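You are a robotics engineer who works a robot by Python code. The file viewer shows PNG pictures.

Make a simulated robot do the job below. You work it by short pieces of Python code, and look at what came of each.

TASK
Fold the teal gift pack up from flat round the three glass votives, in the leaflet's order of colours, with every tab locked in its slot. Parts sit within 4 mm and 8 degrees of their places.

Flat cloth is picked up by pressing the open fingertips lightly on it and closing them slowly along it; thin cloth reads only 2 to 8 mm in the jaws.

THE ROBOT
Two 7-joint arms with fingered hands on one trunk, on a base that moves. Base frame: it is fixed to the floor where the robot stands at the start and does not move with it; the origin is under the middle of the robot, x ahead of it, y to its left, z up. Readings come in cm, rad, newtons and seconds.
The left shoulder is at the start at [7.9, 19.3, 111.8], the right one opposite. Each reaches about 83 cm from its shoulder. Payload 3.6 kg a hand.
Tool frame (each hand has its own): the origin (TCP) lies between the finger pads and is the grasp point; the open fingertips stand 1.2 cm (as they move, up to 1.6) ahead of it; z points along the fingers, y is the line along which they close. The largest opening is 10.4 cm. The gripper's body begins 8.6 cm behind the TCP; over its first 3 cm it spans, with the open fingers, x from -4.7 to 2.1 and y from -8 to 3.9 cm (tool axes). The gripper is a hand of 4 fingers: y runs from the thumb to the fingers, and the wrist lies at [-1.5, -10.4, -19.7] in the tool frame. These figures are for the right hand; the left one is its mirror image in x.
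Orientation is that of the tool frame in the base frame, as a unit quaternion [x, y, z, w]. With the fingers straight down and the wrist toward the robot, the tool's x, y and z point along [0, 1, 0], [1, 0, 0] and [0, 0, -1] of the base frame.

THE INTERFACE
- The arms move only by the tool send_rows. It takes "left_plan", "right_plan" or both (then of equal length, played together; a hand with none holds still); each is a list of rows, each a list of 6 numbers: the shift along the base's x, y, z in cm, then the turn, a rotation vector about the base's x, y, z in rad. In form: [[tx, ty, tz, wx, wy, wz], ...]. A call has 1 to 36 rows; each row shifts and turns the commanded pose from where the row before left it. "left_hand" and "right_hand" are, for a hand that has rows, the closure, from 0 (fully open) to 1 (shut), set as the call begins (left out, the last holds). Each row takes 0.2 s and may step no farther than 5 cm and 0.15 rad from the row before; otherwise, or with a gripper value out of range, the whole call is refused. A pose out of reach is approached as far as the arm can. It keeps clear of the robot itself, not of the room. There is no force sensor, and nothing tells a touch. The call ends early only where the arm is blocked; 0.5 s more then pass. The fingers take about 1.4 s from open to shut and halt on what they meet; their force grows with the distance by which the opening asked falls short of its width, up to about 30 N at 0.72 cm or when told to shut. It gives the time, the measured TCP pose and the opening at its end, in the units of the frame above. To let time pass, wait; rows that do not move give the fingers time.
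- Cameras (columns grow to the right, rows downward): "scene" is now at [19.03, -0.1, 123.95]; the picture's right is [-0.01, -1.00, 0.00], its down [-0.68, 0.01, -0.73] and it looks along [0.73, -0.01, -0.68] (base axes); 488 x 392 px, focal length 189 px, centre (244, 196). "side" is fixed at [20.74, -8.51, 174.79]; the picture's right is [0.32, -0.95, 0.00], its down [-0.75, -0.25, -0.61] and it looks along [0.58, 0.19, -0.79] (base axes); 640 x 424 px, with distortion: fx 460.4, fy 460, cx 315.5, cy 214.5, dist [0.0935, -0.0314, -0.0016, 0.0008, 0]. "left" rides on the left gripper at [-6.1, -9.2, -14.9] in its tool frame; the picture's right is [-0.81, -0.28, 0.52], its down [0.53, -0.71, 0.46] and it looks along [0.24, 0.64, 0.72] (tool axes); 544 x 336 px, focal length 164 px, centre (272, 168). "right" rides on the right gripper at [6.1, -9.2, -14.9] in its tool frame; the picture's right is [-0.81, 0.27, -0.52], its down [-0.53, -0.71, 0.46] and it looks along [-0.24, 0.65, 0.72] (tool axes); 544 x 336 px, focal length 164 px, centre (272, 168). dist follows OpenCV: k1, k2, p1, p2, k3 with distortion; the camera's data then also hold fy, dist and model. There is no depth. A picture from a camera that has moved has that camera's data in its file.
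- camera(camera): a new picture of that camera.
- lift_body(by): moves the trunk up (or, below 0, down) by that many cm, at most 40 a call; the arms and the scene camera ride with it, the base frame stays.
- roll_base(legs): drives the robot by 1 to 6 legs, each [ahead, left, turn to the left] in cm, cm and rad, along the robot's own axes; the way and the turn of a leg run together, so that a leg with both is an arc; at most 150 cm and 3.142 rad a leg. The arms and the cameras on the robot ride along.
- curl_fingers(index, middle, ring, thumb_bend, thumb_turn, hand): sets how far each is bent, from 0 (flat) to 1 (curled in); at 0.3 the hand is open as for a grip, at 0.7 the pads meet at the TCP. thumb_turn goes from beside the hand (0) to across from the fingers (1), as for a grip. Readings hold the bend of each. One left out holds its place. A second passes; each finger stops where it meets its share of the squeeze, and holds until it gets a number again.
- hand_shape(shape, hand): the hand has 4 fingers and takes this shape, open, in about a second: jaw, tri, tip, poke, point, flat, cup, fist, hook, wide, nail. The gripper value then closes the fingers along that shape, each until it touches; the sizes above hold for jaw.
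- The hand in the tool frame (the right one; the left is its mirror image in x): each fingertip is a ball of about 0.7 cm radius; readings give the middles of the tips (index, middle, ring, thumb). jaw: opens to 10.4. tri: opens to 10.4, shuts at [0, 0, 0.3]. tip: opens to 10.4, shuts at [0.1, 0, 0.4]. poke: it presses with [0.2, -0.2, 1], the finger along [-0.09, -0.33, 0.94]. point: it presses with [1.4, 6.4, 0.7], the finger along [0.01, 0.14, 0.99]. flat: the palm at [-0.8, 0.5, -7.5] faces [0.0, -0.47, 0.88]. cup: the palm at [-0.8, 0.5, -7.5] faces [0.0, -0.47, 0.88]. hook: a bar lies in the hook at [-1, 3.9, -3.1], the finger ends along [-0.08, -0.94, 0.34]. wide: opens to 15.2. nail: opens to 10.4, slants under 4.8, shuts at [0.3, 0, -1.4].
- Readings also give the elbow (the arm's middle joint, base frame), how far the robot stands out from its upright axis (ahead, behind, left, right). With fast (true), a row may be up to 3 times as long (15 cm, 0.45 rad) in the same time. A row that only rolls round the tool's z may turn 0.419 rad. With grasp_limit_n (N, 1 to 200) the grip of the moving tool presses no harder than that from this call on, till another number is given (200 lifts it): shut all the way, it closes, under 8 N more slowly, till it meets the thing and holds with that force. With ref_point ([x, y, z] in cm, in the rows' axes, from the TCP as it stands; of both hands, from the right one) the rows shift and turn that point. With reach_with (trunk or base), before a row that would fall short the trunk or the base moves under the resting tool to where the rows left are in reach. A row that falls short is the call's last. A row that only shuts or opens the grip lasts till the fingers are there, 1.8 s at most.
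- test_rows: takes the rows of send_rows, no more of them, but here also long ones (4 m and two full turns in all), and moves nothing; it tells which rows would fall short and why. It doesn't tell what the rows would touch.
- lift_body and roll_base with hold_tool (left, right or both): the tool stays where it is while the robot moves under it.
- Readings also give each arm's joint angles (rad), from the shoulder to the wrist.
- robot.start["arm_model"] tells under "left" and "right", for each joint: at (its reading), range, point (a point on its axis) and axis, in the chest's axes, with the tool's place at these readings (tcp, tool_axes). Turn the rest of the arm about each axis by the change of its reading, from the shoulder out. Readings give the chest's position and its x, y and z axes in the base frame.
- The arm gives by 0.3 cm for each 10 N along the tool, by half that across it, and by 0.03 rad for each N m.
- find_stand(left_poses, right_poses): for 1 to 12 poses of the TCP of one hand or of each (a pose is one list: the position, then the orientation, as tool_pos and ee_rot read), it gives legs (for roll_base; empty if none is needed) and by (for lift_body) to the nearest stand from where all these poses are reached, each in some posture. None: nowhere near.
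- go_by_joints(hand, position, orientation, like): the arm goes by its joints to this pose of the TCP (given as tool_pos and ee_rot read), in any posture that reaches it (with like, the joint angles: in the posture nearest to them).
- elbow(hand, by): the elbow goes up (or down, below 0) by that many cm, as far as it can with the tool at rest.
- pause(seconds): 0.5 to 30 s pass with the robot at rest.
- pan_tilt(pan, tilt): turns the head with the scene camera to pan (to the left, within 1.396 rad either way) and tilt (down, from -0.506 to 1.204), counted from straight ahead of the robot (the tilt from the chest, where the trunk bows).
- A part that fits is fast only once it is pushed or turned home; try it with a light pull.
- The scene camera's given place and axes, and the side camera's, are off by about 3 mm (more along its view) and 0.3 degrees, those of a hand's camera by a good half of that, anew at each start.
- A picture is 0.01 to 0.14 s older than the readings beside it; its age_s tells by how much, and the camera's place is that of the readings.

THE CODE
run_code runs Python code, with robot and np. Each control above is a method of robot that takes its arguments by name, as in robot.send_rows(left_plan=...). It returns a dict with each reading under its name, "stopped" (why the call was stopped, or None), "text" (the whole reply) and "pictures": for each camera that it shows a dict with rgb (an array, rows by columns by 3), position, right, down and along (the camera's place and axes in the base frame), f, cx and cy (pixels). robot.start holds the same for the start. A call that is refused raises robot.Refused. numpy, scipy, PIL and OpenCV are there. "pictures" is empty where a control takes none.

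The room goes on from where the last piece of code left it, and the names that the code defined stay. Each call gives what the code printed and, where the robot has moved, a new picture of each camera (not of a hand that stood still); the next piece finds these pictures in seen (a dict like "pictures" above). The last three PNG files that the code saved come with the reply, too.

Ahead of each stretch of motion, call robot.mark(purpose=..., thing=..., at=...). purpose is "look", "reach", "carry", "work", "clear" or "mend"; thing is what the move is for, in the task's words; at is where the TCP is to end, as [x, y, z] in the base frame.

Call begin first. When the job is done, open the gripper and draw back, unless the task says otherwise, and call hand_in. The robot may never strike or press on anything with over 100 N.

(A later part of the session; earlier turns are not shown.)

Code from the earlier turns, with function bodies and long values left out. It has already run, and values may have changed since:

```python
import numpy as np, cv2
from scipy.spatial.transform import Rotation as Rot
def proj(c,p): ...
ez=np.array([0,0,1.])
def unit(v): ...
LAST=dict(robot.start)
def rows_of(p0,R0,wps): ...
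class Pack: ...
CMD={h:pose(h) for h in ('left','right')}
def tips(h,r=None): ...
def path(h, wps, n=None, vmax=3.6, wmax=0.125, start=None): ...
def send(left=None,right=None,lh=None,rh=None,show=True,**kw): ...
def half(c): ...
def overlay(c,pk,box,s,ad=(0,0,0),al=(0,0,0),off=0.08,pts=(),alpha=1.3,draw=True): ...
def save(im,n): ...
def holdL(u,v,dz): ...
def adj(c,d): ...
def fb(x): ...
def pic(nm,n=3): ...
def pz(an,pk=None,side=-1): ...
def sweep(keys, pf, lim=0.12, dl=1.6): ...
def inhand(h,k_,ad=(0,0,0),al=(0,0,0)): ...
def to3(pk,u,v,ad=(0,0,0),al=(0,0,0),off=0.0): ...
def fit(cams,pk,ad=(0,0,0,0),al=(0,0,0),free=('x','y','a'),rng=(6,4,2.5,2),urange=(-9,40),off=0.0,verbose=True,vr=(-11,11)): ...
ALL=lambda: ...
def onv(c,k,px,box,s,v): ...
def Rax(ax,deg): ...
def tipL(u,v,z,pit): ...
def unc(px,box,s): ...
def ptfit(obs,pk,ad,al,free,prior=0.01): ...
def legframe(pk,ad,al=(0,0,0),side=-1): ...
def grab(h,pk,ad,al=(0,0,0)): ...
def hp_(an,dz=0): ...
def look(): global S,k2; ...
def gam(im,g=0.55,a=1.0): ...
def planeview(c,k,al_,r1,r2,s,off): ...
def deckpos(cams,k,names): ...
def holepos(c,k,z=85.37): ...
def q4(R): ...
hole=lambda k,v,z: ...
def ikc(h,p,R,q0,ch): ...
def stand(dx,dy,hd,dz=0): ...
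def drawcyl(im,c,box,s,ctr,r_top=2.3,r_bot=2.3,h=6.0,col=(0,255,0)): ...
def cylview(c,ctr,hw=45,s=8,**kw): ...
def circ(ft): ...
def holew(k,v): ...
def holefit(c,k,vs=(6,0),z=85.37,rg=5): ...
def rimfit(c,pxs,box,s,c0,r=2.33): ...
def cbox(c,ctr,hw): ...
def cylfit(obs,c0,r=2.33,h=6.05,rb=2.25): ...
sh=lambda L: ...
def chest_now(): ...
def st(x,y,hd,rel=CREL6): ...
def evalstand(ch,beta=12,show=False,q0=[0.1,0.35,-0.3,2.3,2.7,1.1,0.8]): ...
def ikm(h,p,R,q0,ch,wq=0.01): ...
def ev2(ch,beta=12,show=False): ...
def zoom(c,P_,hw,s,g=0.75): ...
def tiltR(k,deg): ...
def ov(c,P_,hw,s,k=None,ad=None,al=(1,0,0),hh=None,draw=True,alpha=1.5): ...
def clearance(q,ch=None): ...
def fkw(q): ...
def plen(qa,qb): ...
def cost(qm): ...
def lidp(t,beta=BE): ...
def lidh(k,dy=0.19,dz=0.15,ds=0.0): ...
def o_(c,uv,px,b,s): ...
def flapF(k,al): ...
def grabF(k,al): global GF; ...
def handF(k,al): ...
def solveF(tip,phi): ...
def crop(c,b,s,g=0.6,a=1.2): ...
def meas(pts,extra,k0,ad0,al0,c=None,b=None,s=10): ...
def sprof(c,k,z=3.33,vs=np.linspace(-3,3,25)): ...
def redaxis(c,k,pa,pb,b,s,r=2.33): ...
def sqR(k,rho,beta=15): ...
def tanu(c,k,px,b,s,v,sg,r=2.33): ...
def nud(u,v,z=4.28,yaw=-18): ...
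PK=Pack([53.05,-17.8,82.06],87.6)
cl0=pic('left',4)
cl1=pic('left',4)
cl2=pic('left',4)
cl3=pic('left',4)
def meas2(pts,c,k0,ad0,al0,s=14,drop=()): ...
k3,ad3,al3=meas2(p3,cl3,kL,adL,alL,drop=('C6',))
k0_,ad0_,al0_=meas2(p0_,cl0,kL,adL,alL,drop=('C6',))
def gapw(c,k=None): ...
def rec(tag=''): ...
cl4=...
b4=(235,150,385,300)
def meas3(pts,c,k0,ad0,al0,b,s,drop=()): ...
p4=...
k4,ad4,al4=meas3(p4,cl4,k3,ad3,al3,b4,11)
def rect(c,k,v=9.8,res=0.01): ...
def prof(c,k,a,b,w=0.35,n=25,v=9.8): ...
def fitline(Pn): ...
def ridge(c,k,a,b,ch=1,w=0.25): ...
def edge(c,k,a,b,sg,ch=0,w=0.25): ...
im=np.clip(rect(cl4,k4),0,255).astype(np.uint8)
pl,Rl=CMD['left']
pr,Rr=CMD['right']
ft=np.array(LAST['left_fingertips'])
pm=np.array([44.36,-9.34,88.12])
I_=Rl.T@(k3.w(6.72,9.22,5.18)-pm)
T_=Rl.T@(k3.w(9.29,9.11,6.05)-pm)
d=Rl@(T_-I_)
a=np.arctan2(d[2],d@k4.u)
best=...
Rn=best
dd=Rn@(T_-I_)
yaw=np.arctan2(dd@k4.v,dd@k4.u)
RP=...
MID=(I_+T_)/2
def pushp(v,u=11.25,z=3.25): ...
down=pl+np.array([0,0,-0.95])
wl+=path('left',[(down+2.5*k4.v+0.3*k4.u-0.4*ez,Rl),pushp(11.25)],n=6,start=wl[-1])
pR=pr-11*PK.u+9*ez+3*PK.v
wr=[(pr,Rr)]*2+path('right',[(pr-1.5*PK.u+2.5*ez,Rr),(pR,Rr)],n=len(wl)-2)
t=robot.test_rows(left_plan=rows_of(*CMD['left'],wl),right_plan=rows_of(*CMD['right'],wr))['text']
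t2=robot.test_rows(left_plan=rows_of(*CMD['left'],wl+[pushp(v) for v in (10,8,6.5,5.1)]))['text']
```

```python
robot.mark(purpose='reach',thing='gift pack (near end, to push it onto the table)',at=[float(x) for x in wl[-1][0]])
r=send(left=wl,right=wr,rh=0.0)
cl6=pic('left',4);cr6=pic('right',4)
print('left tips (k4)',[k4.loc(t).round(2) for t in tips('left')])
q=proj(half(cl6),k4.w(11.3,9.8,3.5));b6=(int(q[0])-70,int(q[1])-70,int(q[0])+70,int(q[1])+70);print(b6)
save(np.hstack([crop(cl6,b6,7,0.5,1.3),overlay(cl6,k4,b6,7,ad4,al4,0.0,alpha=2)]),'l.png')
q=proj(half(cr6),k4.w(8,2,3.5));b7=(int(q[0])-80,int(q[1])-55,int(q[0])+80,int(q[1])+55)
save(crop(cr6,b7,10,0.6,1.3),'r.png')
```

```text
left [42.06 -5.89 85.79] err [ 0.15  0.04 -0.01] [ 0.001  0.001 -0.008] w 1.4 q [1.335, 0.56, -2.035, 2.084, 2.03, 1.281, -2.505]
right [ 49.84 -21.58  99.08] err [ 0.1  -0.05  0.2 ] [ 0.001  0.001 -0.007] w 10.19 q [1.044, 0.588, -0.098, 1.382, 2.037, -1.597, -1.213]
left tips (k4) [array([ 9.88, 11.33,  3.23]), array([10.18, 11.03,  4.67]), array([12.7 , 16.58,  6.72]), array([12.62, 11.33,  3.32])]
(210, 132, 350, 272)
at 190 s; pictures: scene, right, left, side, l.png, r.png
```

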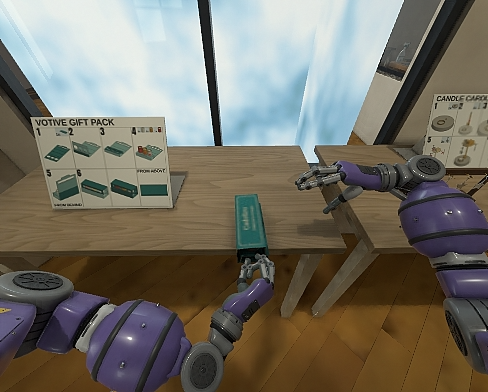

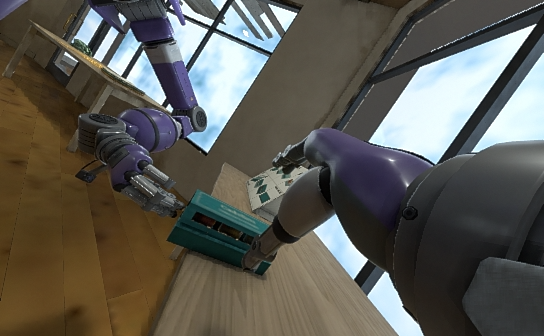

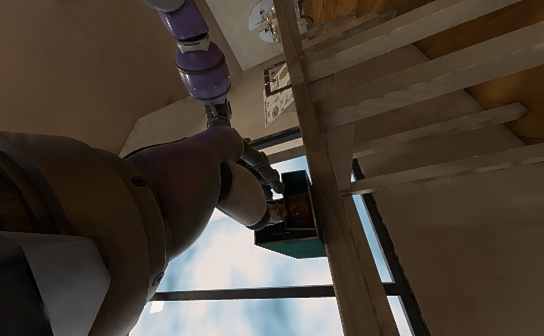

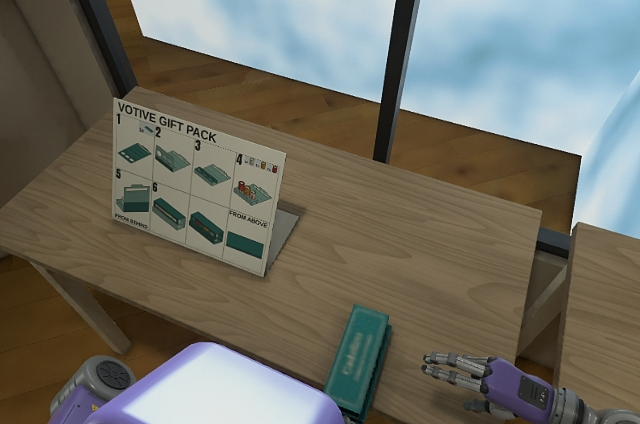

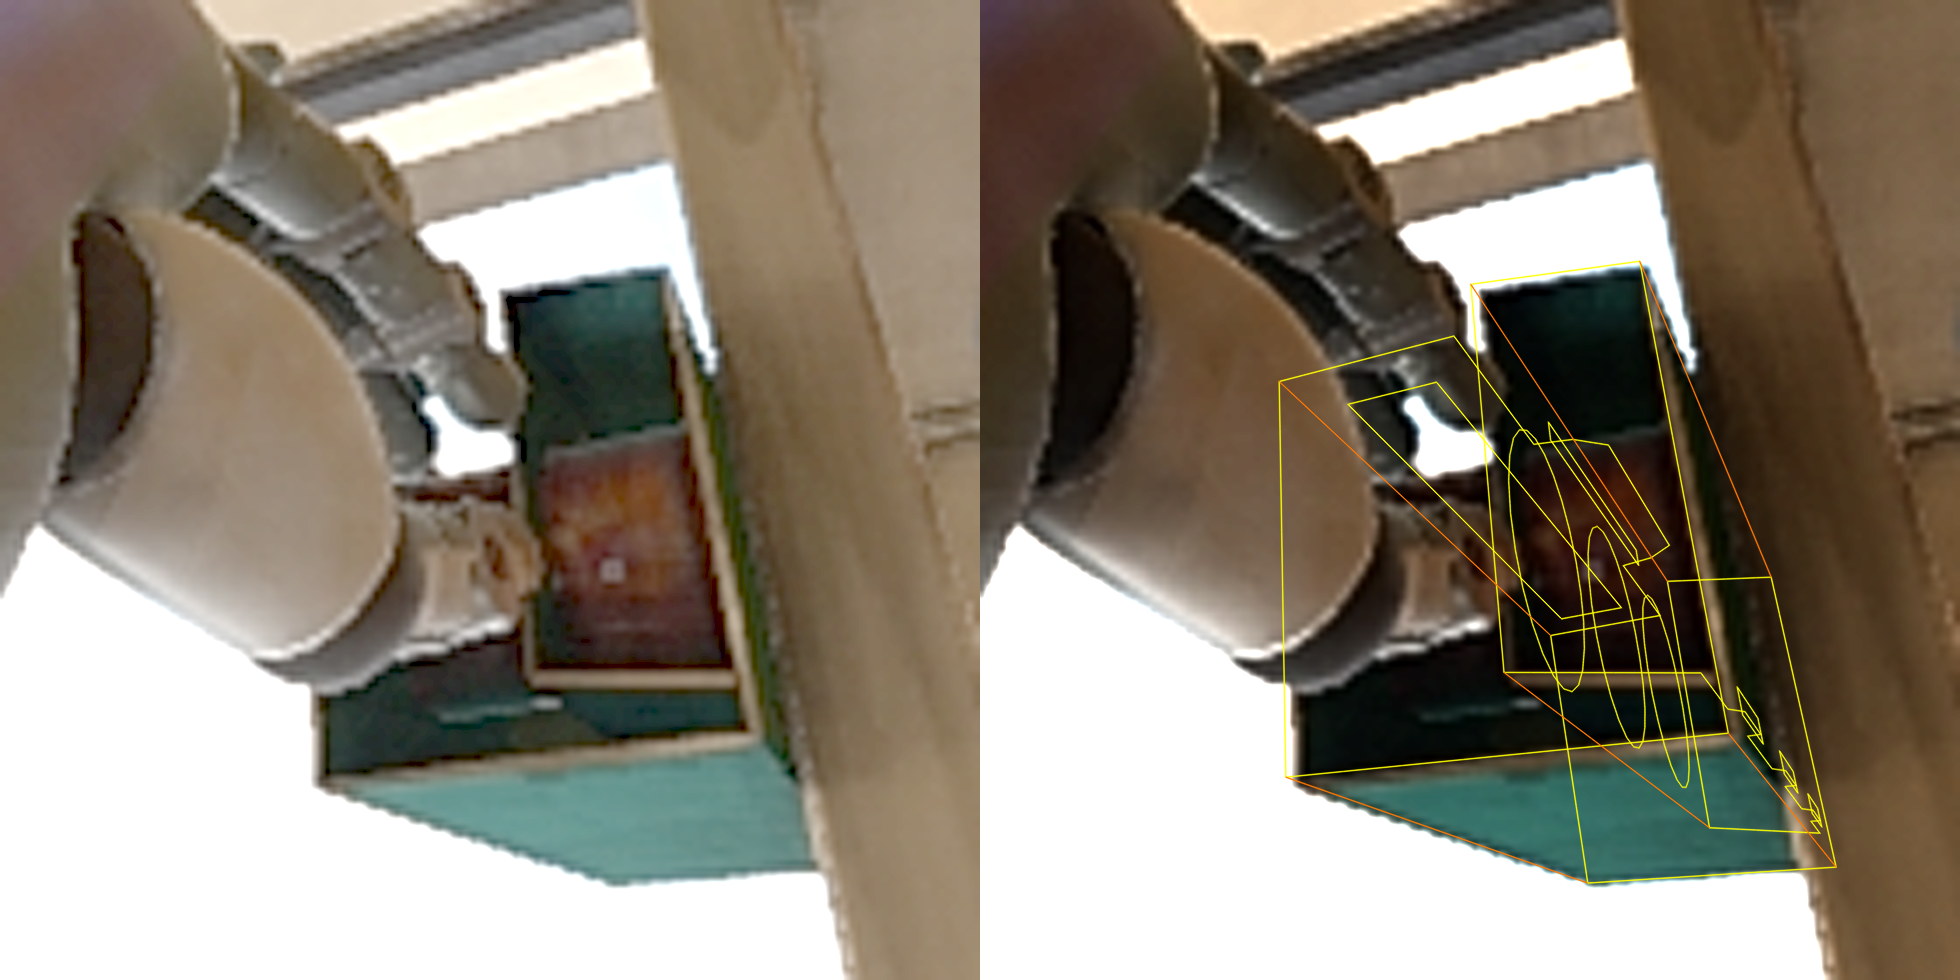

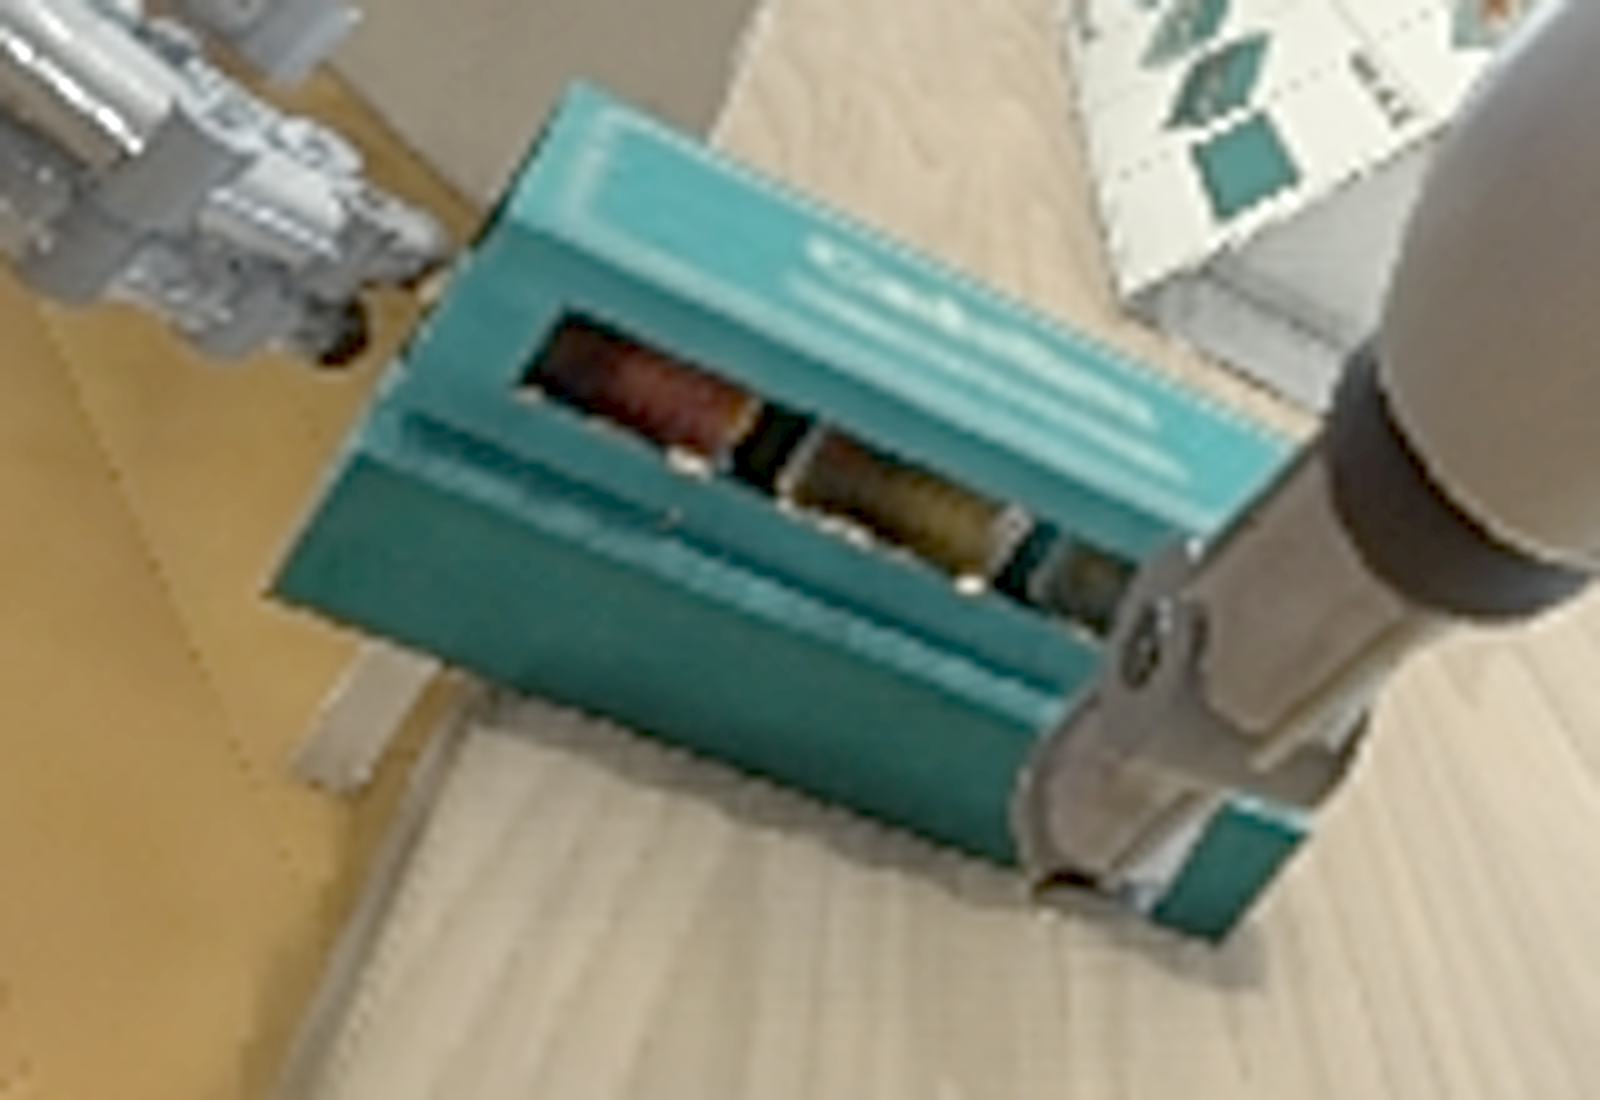

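```python
vs=[10.8,10.4,10.0,9.5,8.8,8.0,7.2,6.4,5.7,5.2,4.95,5.3,6.5,8.0]
wl=[pushp(v,11.4,3.18) for v in vs]
t=robot.test_rows(left_plan=rows_of(*CMD['left'],wl))['text'];print(t[:22])
if t.startswith('every'):
    robot.mark(purpose='carry',thing='gift pack',at=[float(x) for x in wl[-4][0]])
    r=send(left=wl)
    cl7=pic('left',4);cr7=pic('right',4);cs7=pic('side',4);csc7=pic('scene',4)
    print('left tips (k4)',[k4.loc(t).round(2) for t in tips('left')])
    q=proj(half(cl7),k4.w(11.3,4.3,3.5));b6=(int(q[0])-60,int(q[1])-60,int(q[0])+60,int(q[1])+60);print(b6)
    save(crop(cl7,b6,13,0.5,1.3),'l.png')
    q=proj(half(cr7),k4.w(8,-3,3.5));b7=(int(q[0])-90,int(q[1])-60,int(q[0])+90,int(q[1])+60)
    save(crop(cr7,b7,9,0.6,1.3),'r.png')
    save(crop(cs7,(290,260,440,424),8,0.7,1.2),'s.png')
```

```text
every row is in reach

left [45.26 -5.67 85.73] err [ 0.1   0.25 -0.  ] [0.001 0.004 0.002] w 1.15 q [1.374, 0.569, -1.998, 2.026, 2.063, 1.218, -2.45]
right [ 49.83 -21.58  99.08] err [ 0.09 -0.05  0.2 ] [ 0.001  0.001 -0.007] w 10.19 q [1.045, 0.59, -0.098, 1.384, 2.037, -1.597, -1.211]
left tips (k4) [array([10.12,  8.07,  3.05]), array([10.71,  7.86,  4.78]), array([12.98, 13.56,  6.72]), array([12.97,  8.16,  3.26])]
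(224, 146, 344, 266)
at 193 s; pictures: scene, left, side, l.png, r.png, s.png
```

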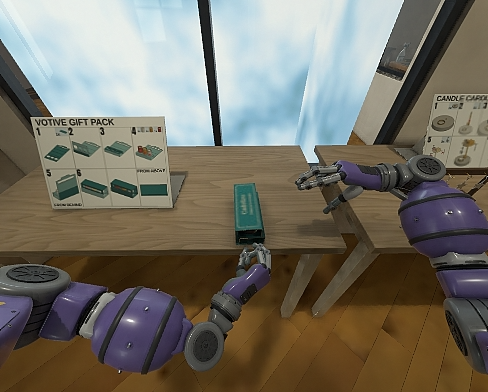

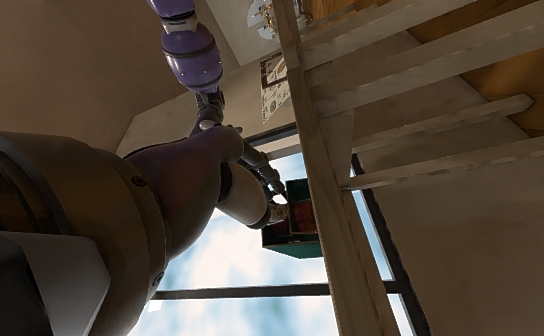

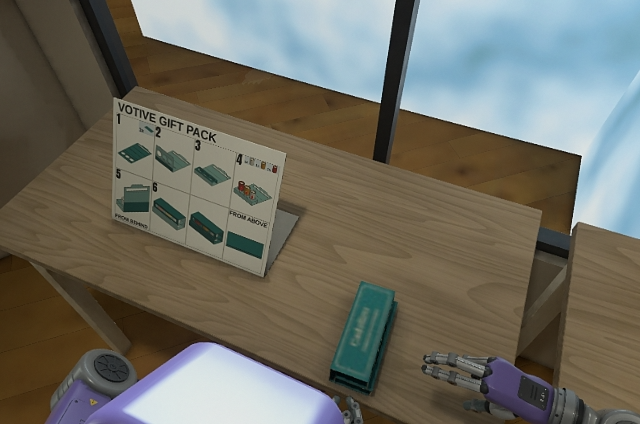

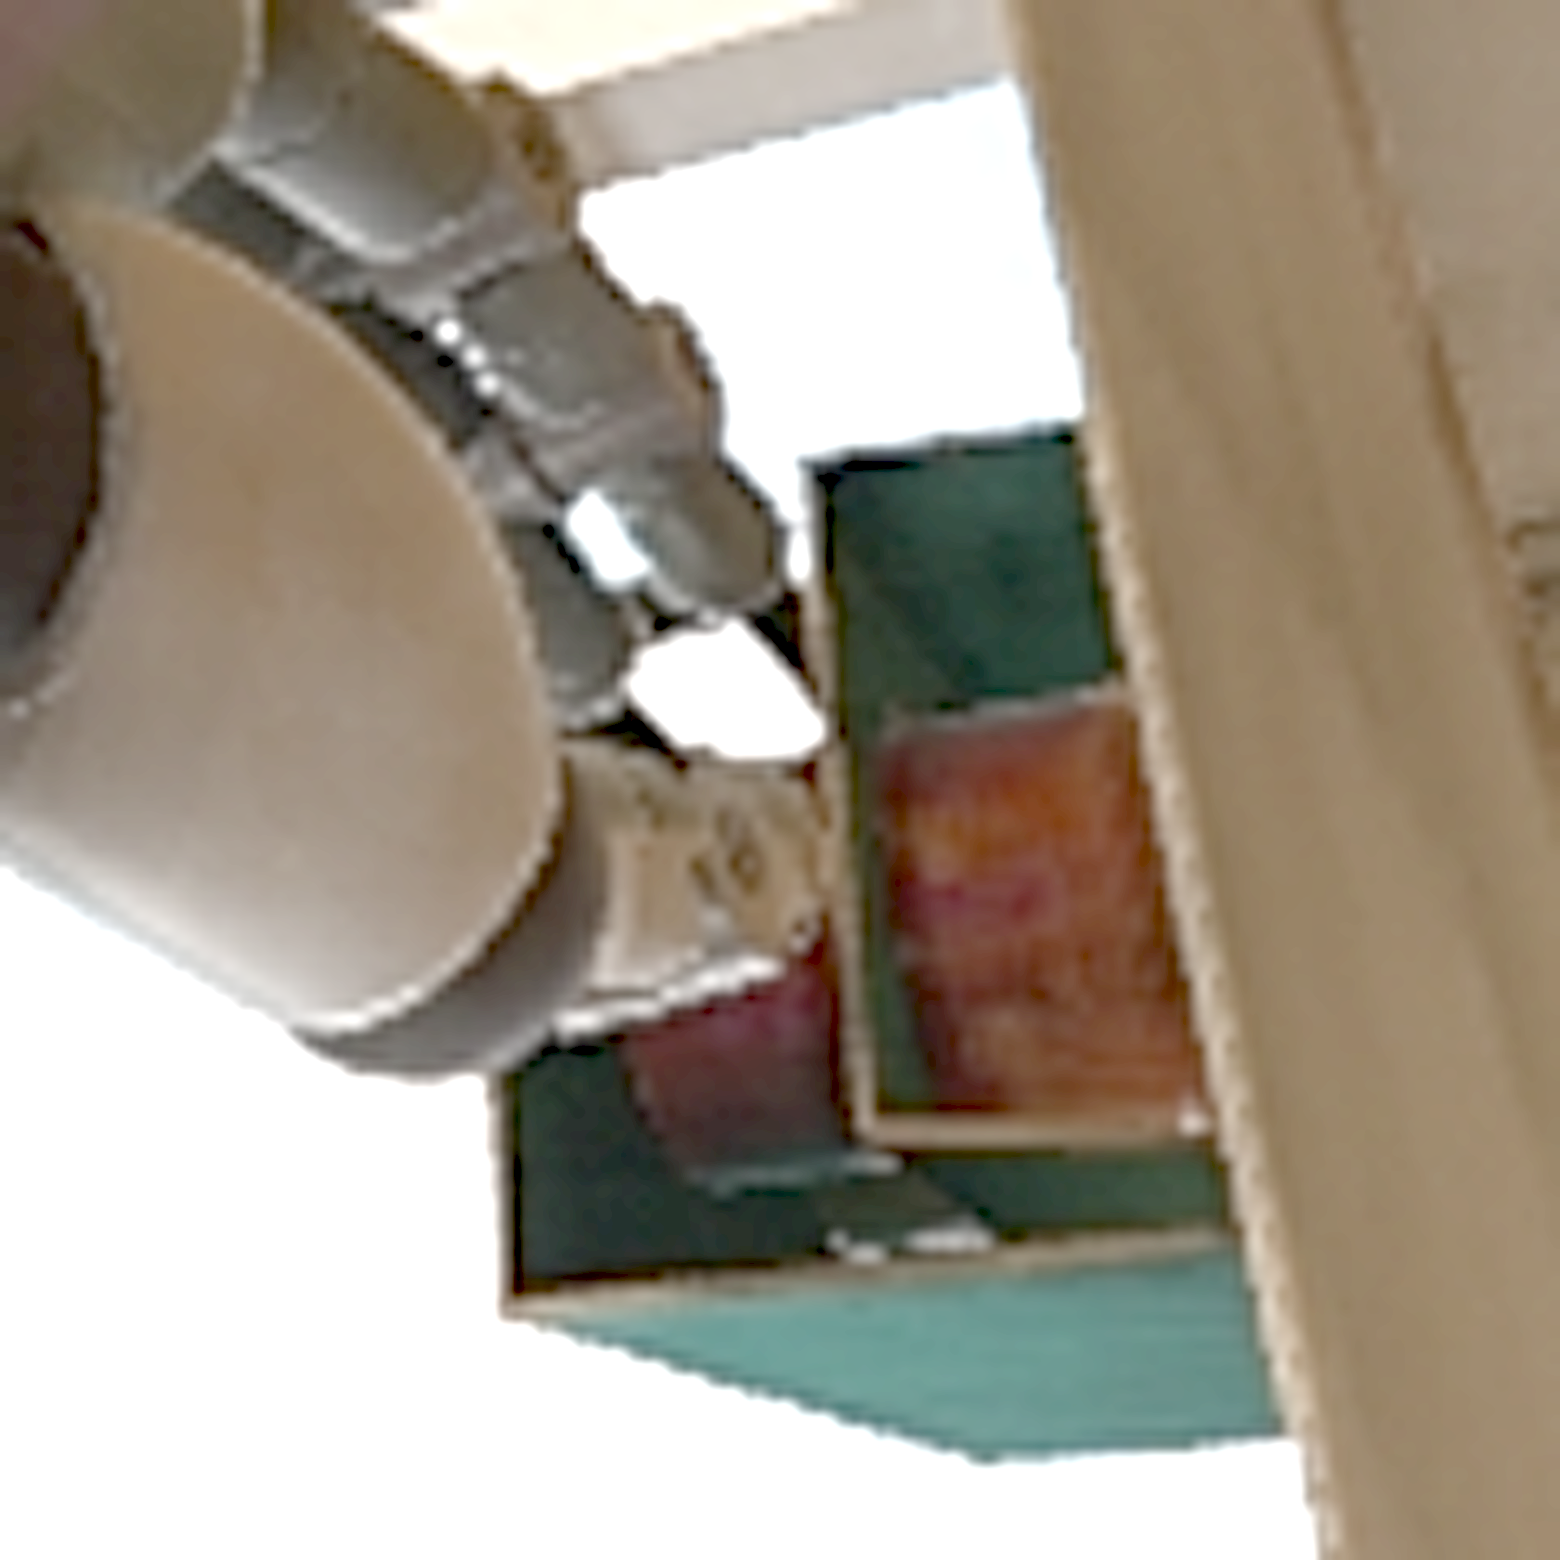

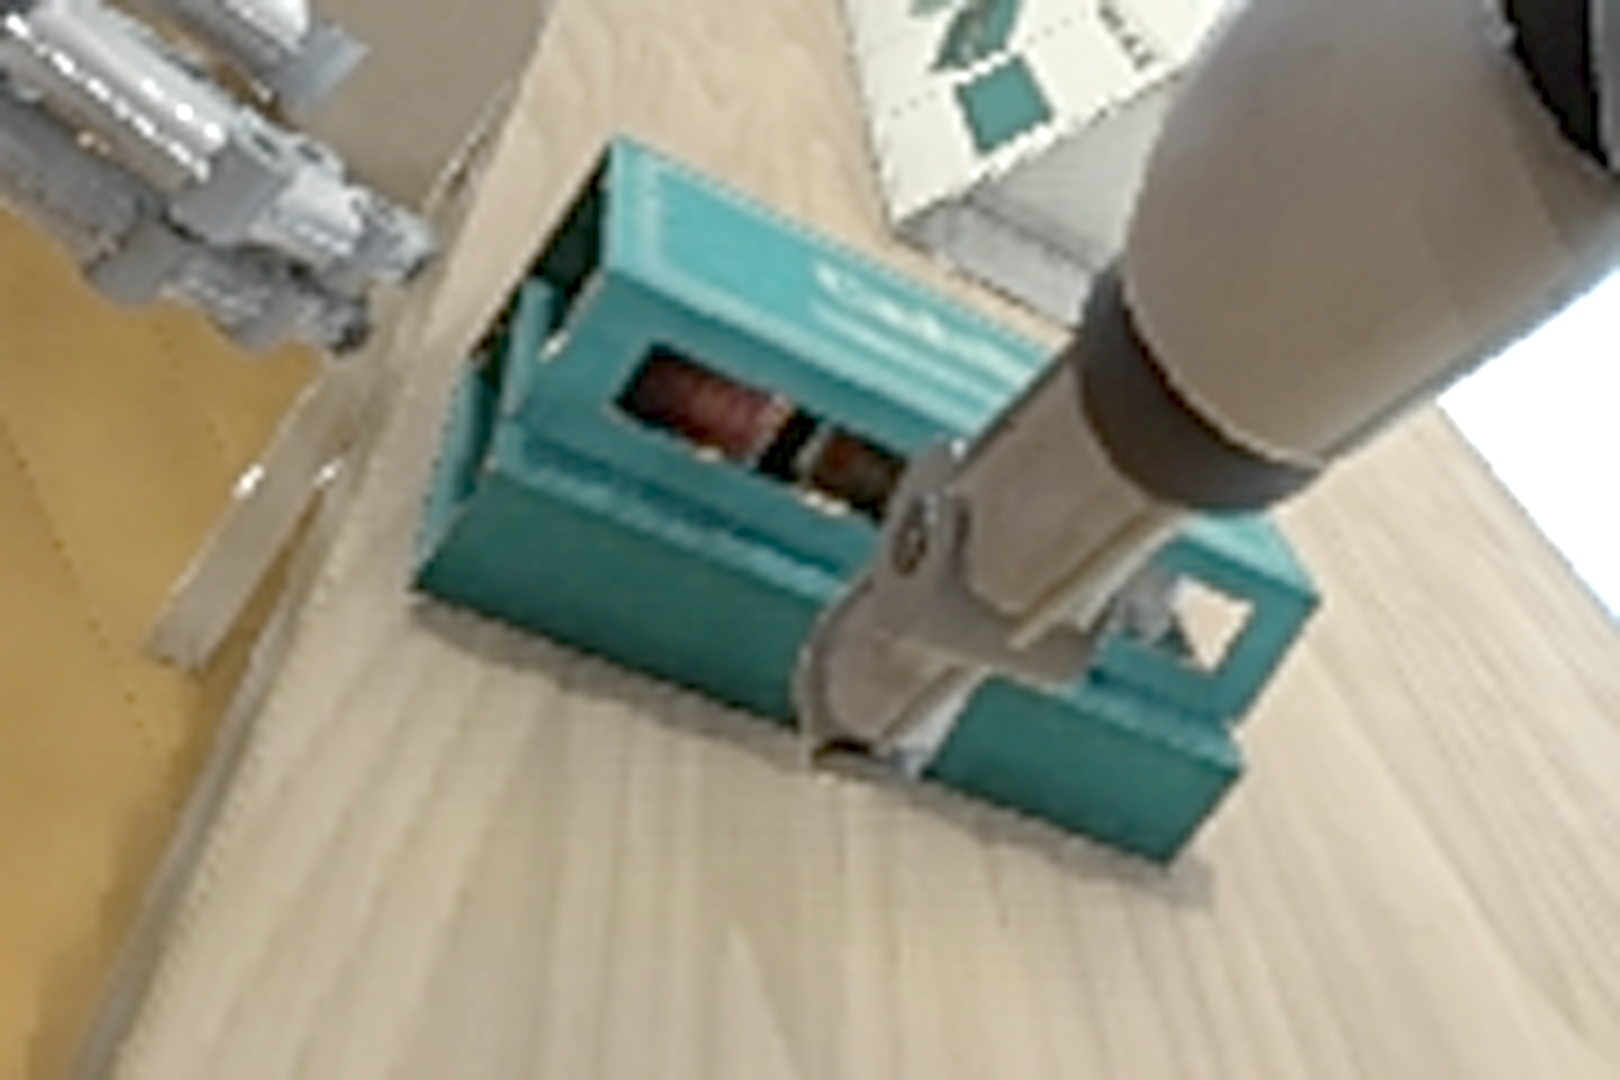

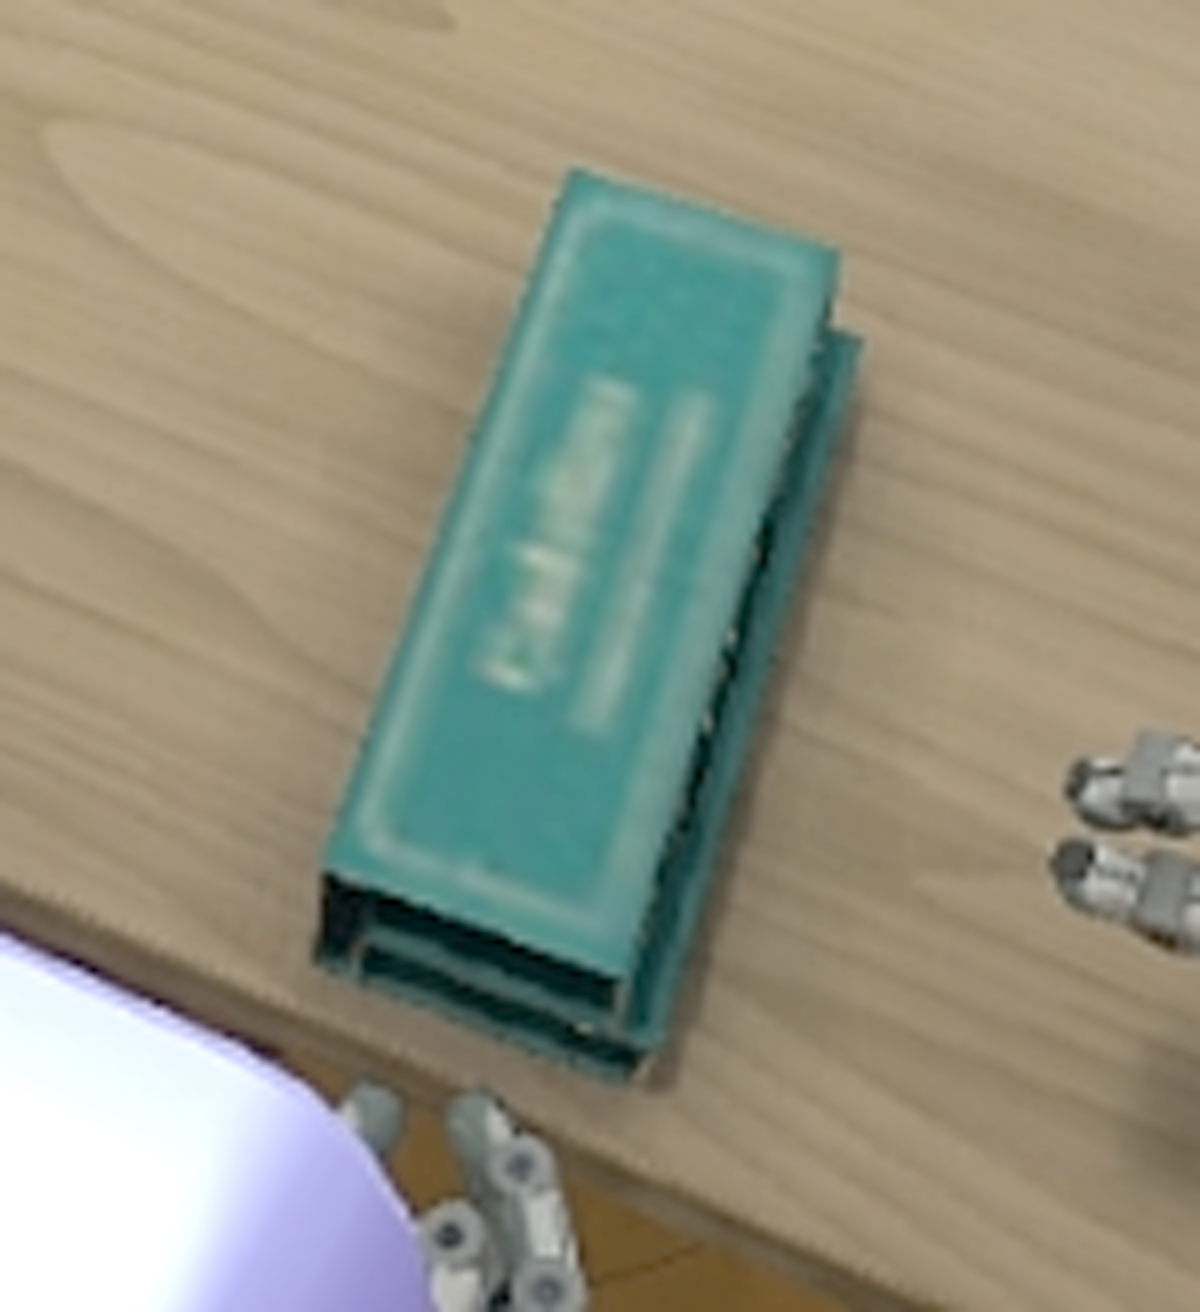

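```python
pl,Rl=CMD['left']
pE=pl+4.0*k4.v+1.5*k4.u+7.0*ez
wl=path('left',[(pl+1.5*k4.v+1.0*ez,Rl),(pE,Rl)],n=6)
t=robot.test_rows(left_plan=rows_of(*CMD['left'],wl))['text'];print(t[:200])
if t.startswith('every'):
    robot.mark(purpose='clear',thing='gift pack',at=[float(x) for x in pE])
    r=send(left=wl,lh=0.0)
    cl8=pic('left',5);cr8=pic('right',4);csc8=pic('scene',4)
    q=proj(half(cl8),k4.w(11.3,4.0,3.5));b8=(int(q[0])-50,int(q[1])-50,int(q[0])+50,int(q[1])+50);print(b8,k4.loc(np.array(cl8['position'])))
    save(crop(cl8,b8,16,0.5,1.3),'l.png')
    save(crop(csc8,(215,170,285,260),14,0.6,1.3),'s.png')
```

```text
every row is in reach
left fingertips at the last pose, as now bent (base frame): [[41.5, -5.7, 92.1], [41.9, -5.1, 93.8], [36.2, -2.6, 95.8], [41.6, -2.9, 92.3]]
left [41.52 -4.22 92.78] err [0.29 0.03 0.05] [-0.001  0.003  0.001] w 9.81 q [1.415, 0.654, -1.995, 2.346, 2.143, 1.312, -2.669]
right [ 49.84 -21.57  99.07] err [ 0.1  -0.04  0.19] [ 0.001  0.002 -0.005] w 10.19 q [1.045, 0.588, -0.098, 1.384, 2.037, -1.597, -1.211]
(289, 148, 389, 248) [20.496 28.551  4.923]
at 195 s; pictures: scene, left, side, l.png, s.png
```

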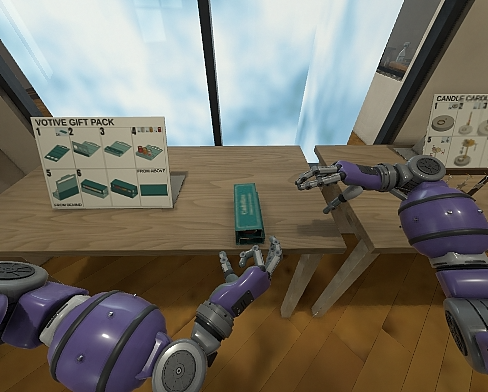

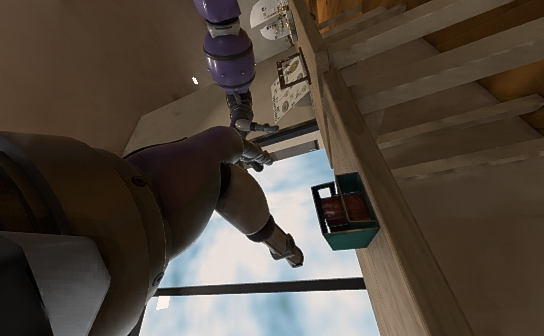

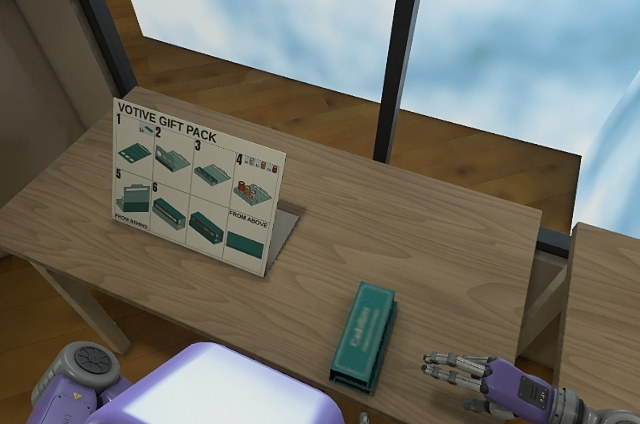

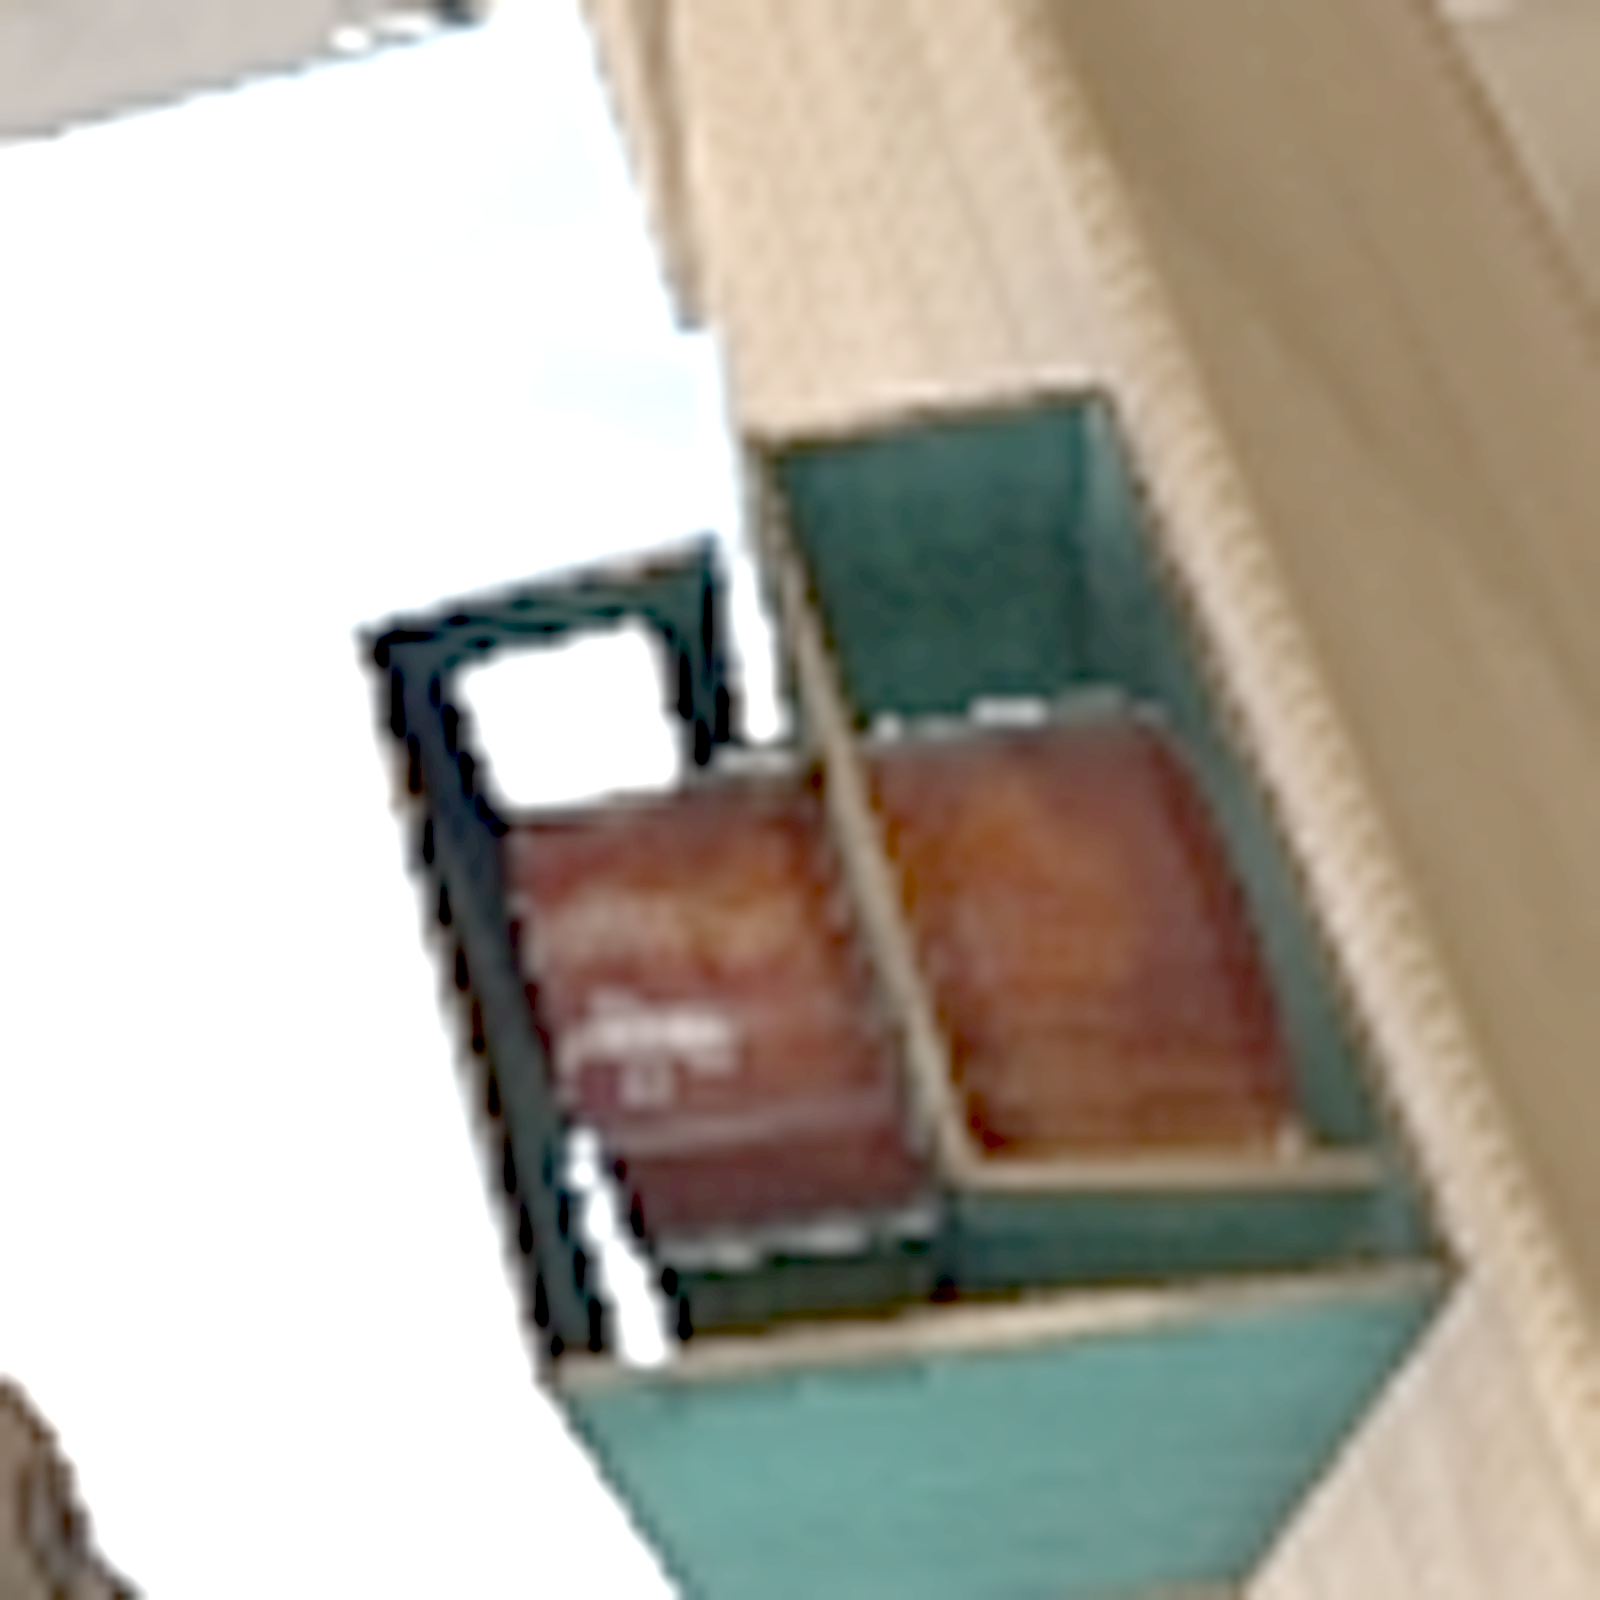

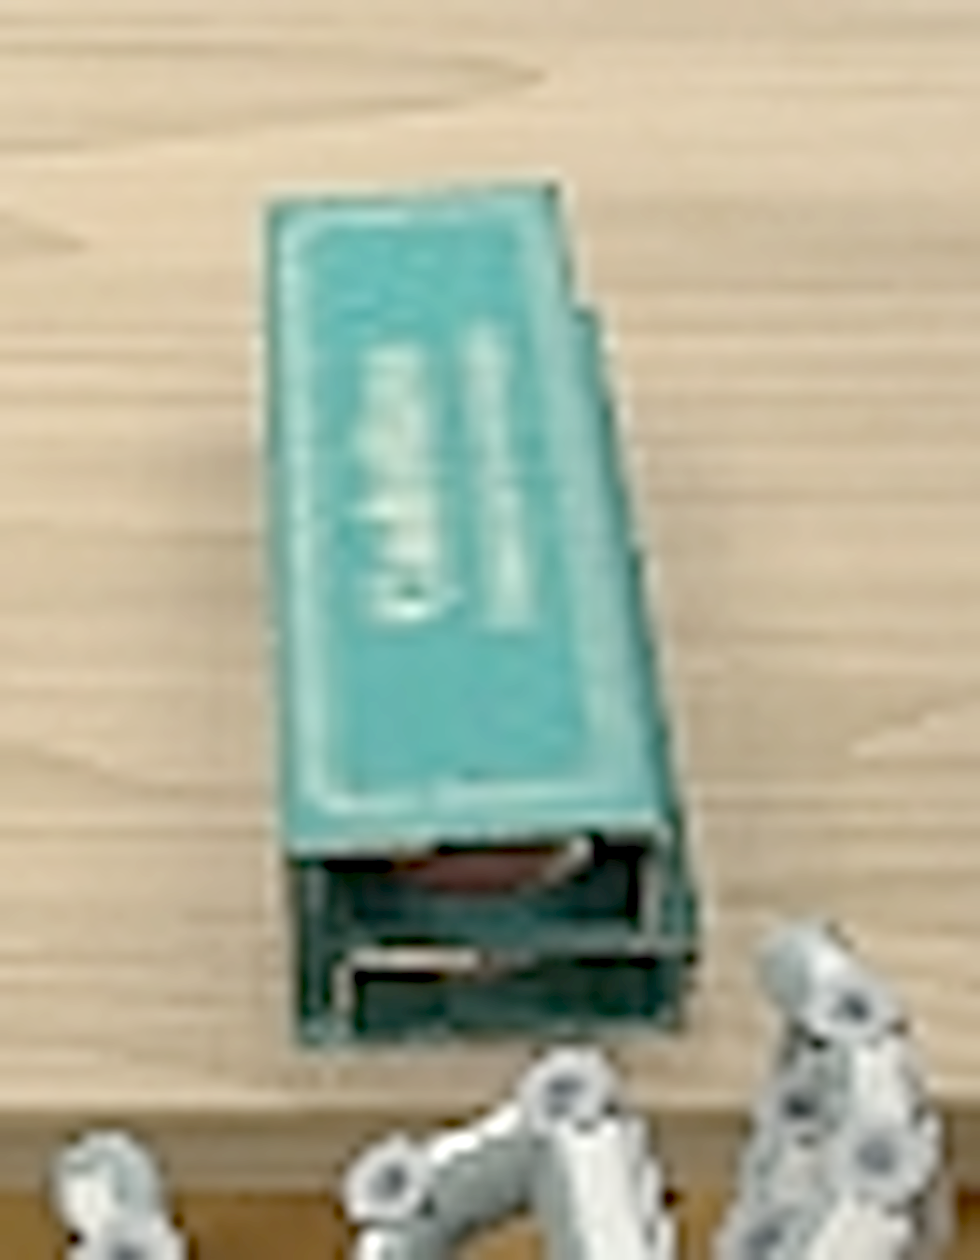

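```python
p8={'C1':(1108,385),'C2':(755,438),'C3':(962,1172),'leg':(1385,1170),'C4':(1450,1272),'C5':(545,1378),'C6':(362,632),'E6':(716,542),'C4f':(1245,1585)}
kk=Pack(k4.O-6.3*k4.v,k4.ang)
k8,ad8,al8=meas3(p8,cl8,kk,ad4,al4,b8,16)
print('red votive centre u: from its front side',[tanu(cl8,k8,px,b8,16,6,1) for px in ((750,752),(1010,700))],[tanu(cl8,k8,px,b8,16,6,-1) for px in ((750,752),(1010,700))])
print('from its back side',[tanu(cl8,k8,px,b8,16,6,-1) for px in ((730,1262),(860,1245))],[tanu(cl8,k8,px,b8,16,6,1) for px in ((730,1262),(860,1245))])
for h in ('left','right'): print(h,[k8.loc(t).round(1) for t in tips(h)])
```

```text
{'x': 59.09, 'y': -17.66, 'z': 81.96, 'a': 87.43, 'd1': 84.18, 'd2': 95.54, 'd3': 82.06, 'l1': 90.14, 'l2': 87.0, 'l3': 89.85} [-0.1  0.4 -0.6  0.   0.3  0.  -0.3  0.1  0.5 -0.4  0.1 -0.  -0.5  0.1  0.4 -0.1 -0.3  0. ]
C1 [ 7.34 -0.03]; C2 [7.09 3.15]; C3 [14.28  3.3 ]; leg [14.72  0.24]; C4 [15.53  0.07]; C5 [15.48  7.02]; C6 [8.29 7.28]; E6 [8.11 3.78]; C4f [15.5  -0.05]; 
phi 266.991496301588
red votive centre u: from its front side [np.float64(11.29), np.float64(11.25)] [np.float64(6.27), np.float64(6.23)]
from its back side [np.float64(11.53), np.float64(11.54)] [np.float64(16.3), np.float64(16.31)]
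left [array([ 6.7, 17.8, 11.4]), array([ 7.2, 17.4, 13.1]), array([14. , 23.3, 13.9]), array([18.4, 18.2,  9.2])]
right [array([ 0. ,  9.6, 21.1]), array([-0. ,  7.9, 21.1]), array([-9. ,  7. , 20.5]), array([-8.3,  9.4, 12.6])]
at 195 s; pictures: none, as the robot has not moved
```

Request:
hand_in()

```text
Handed in.
```

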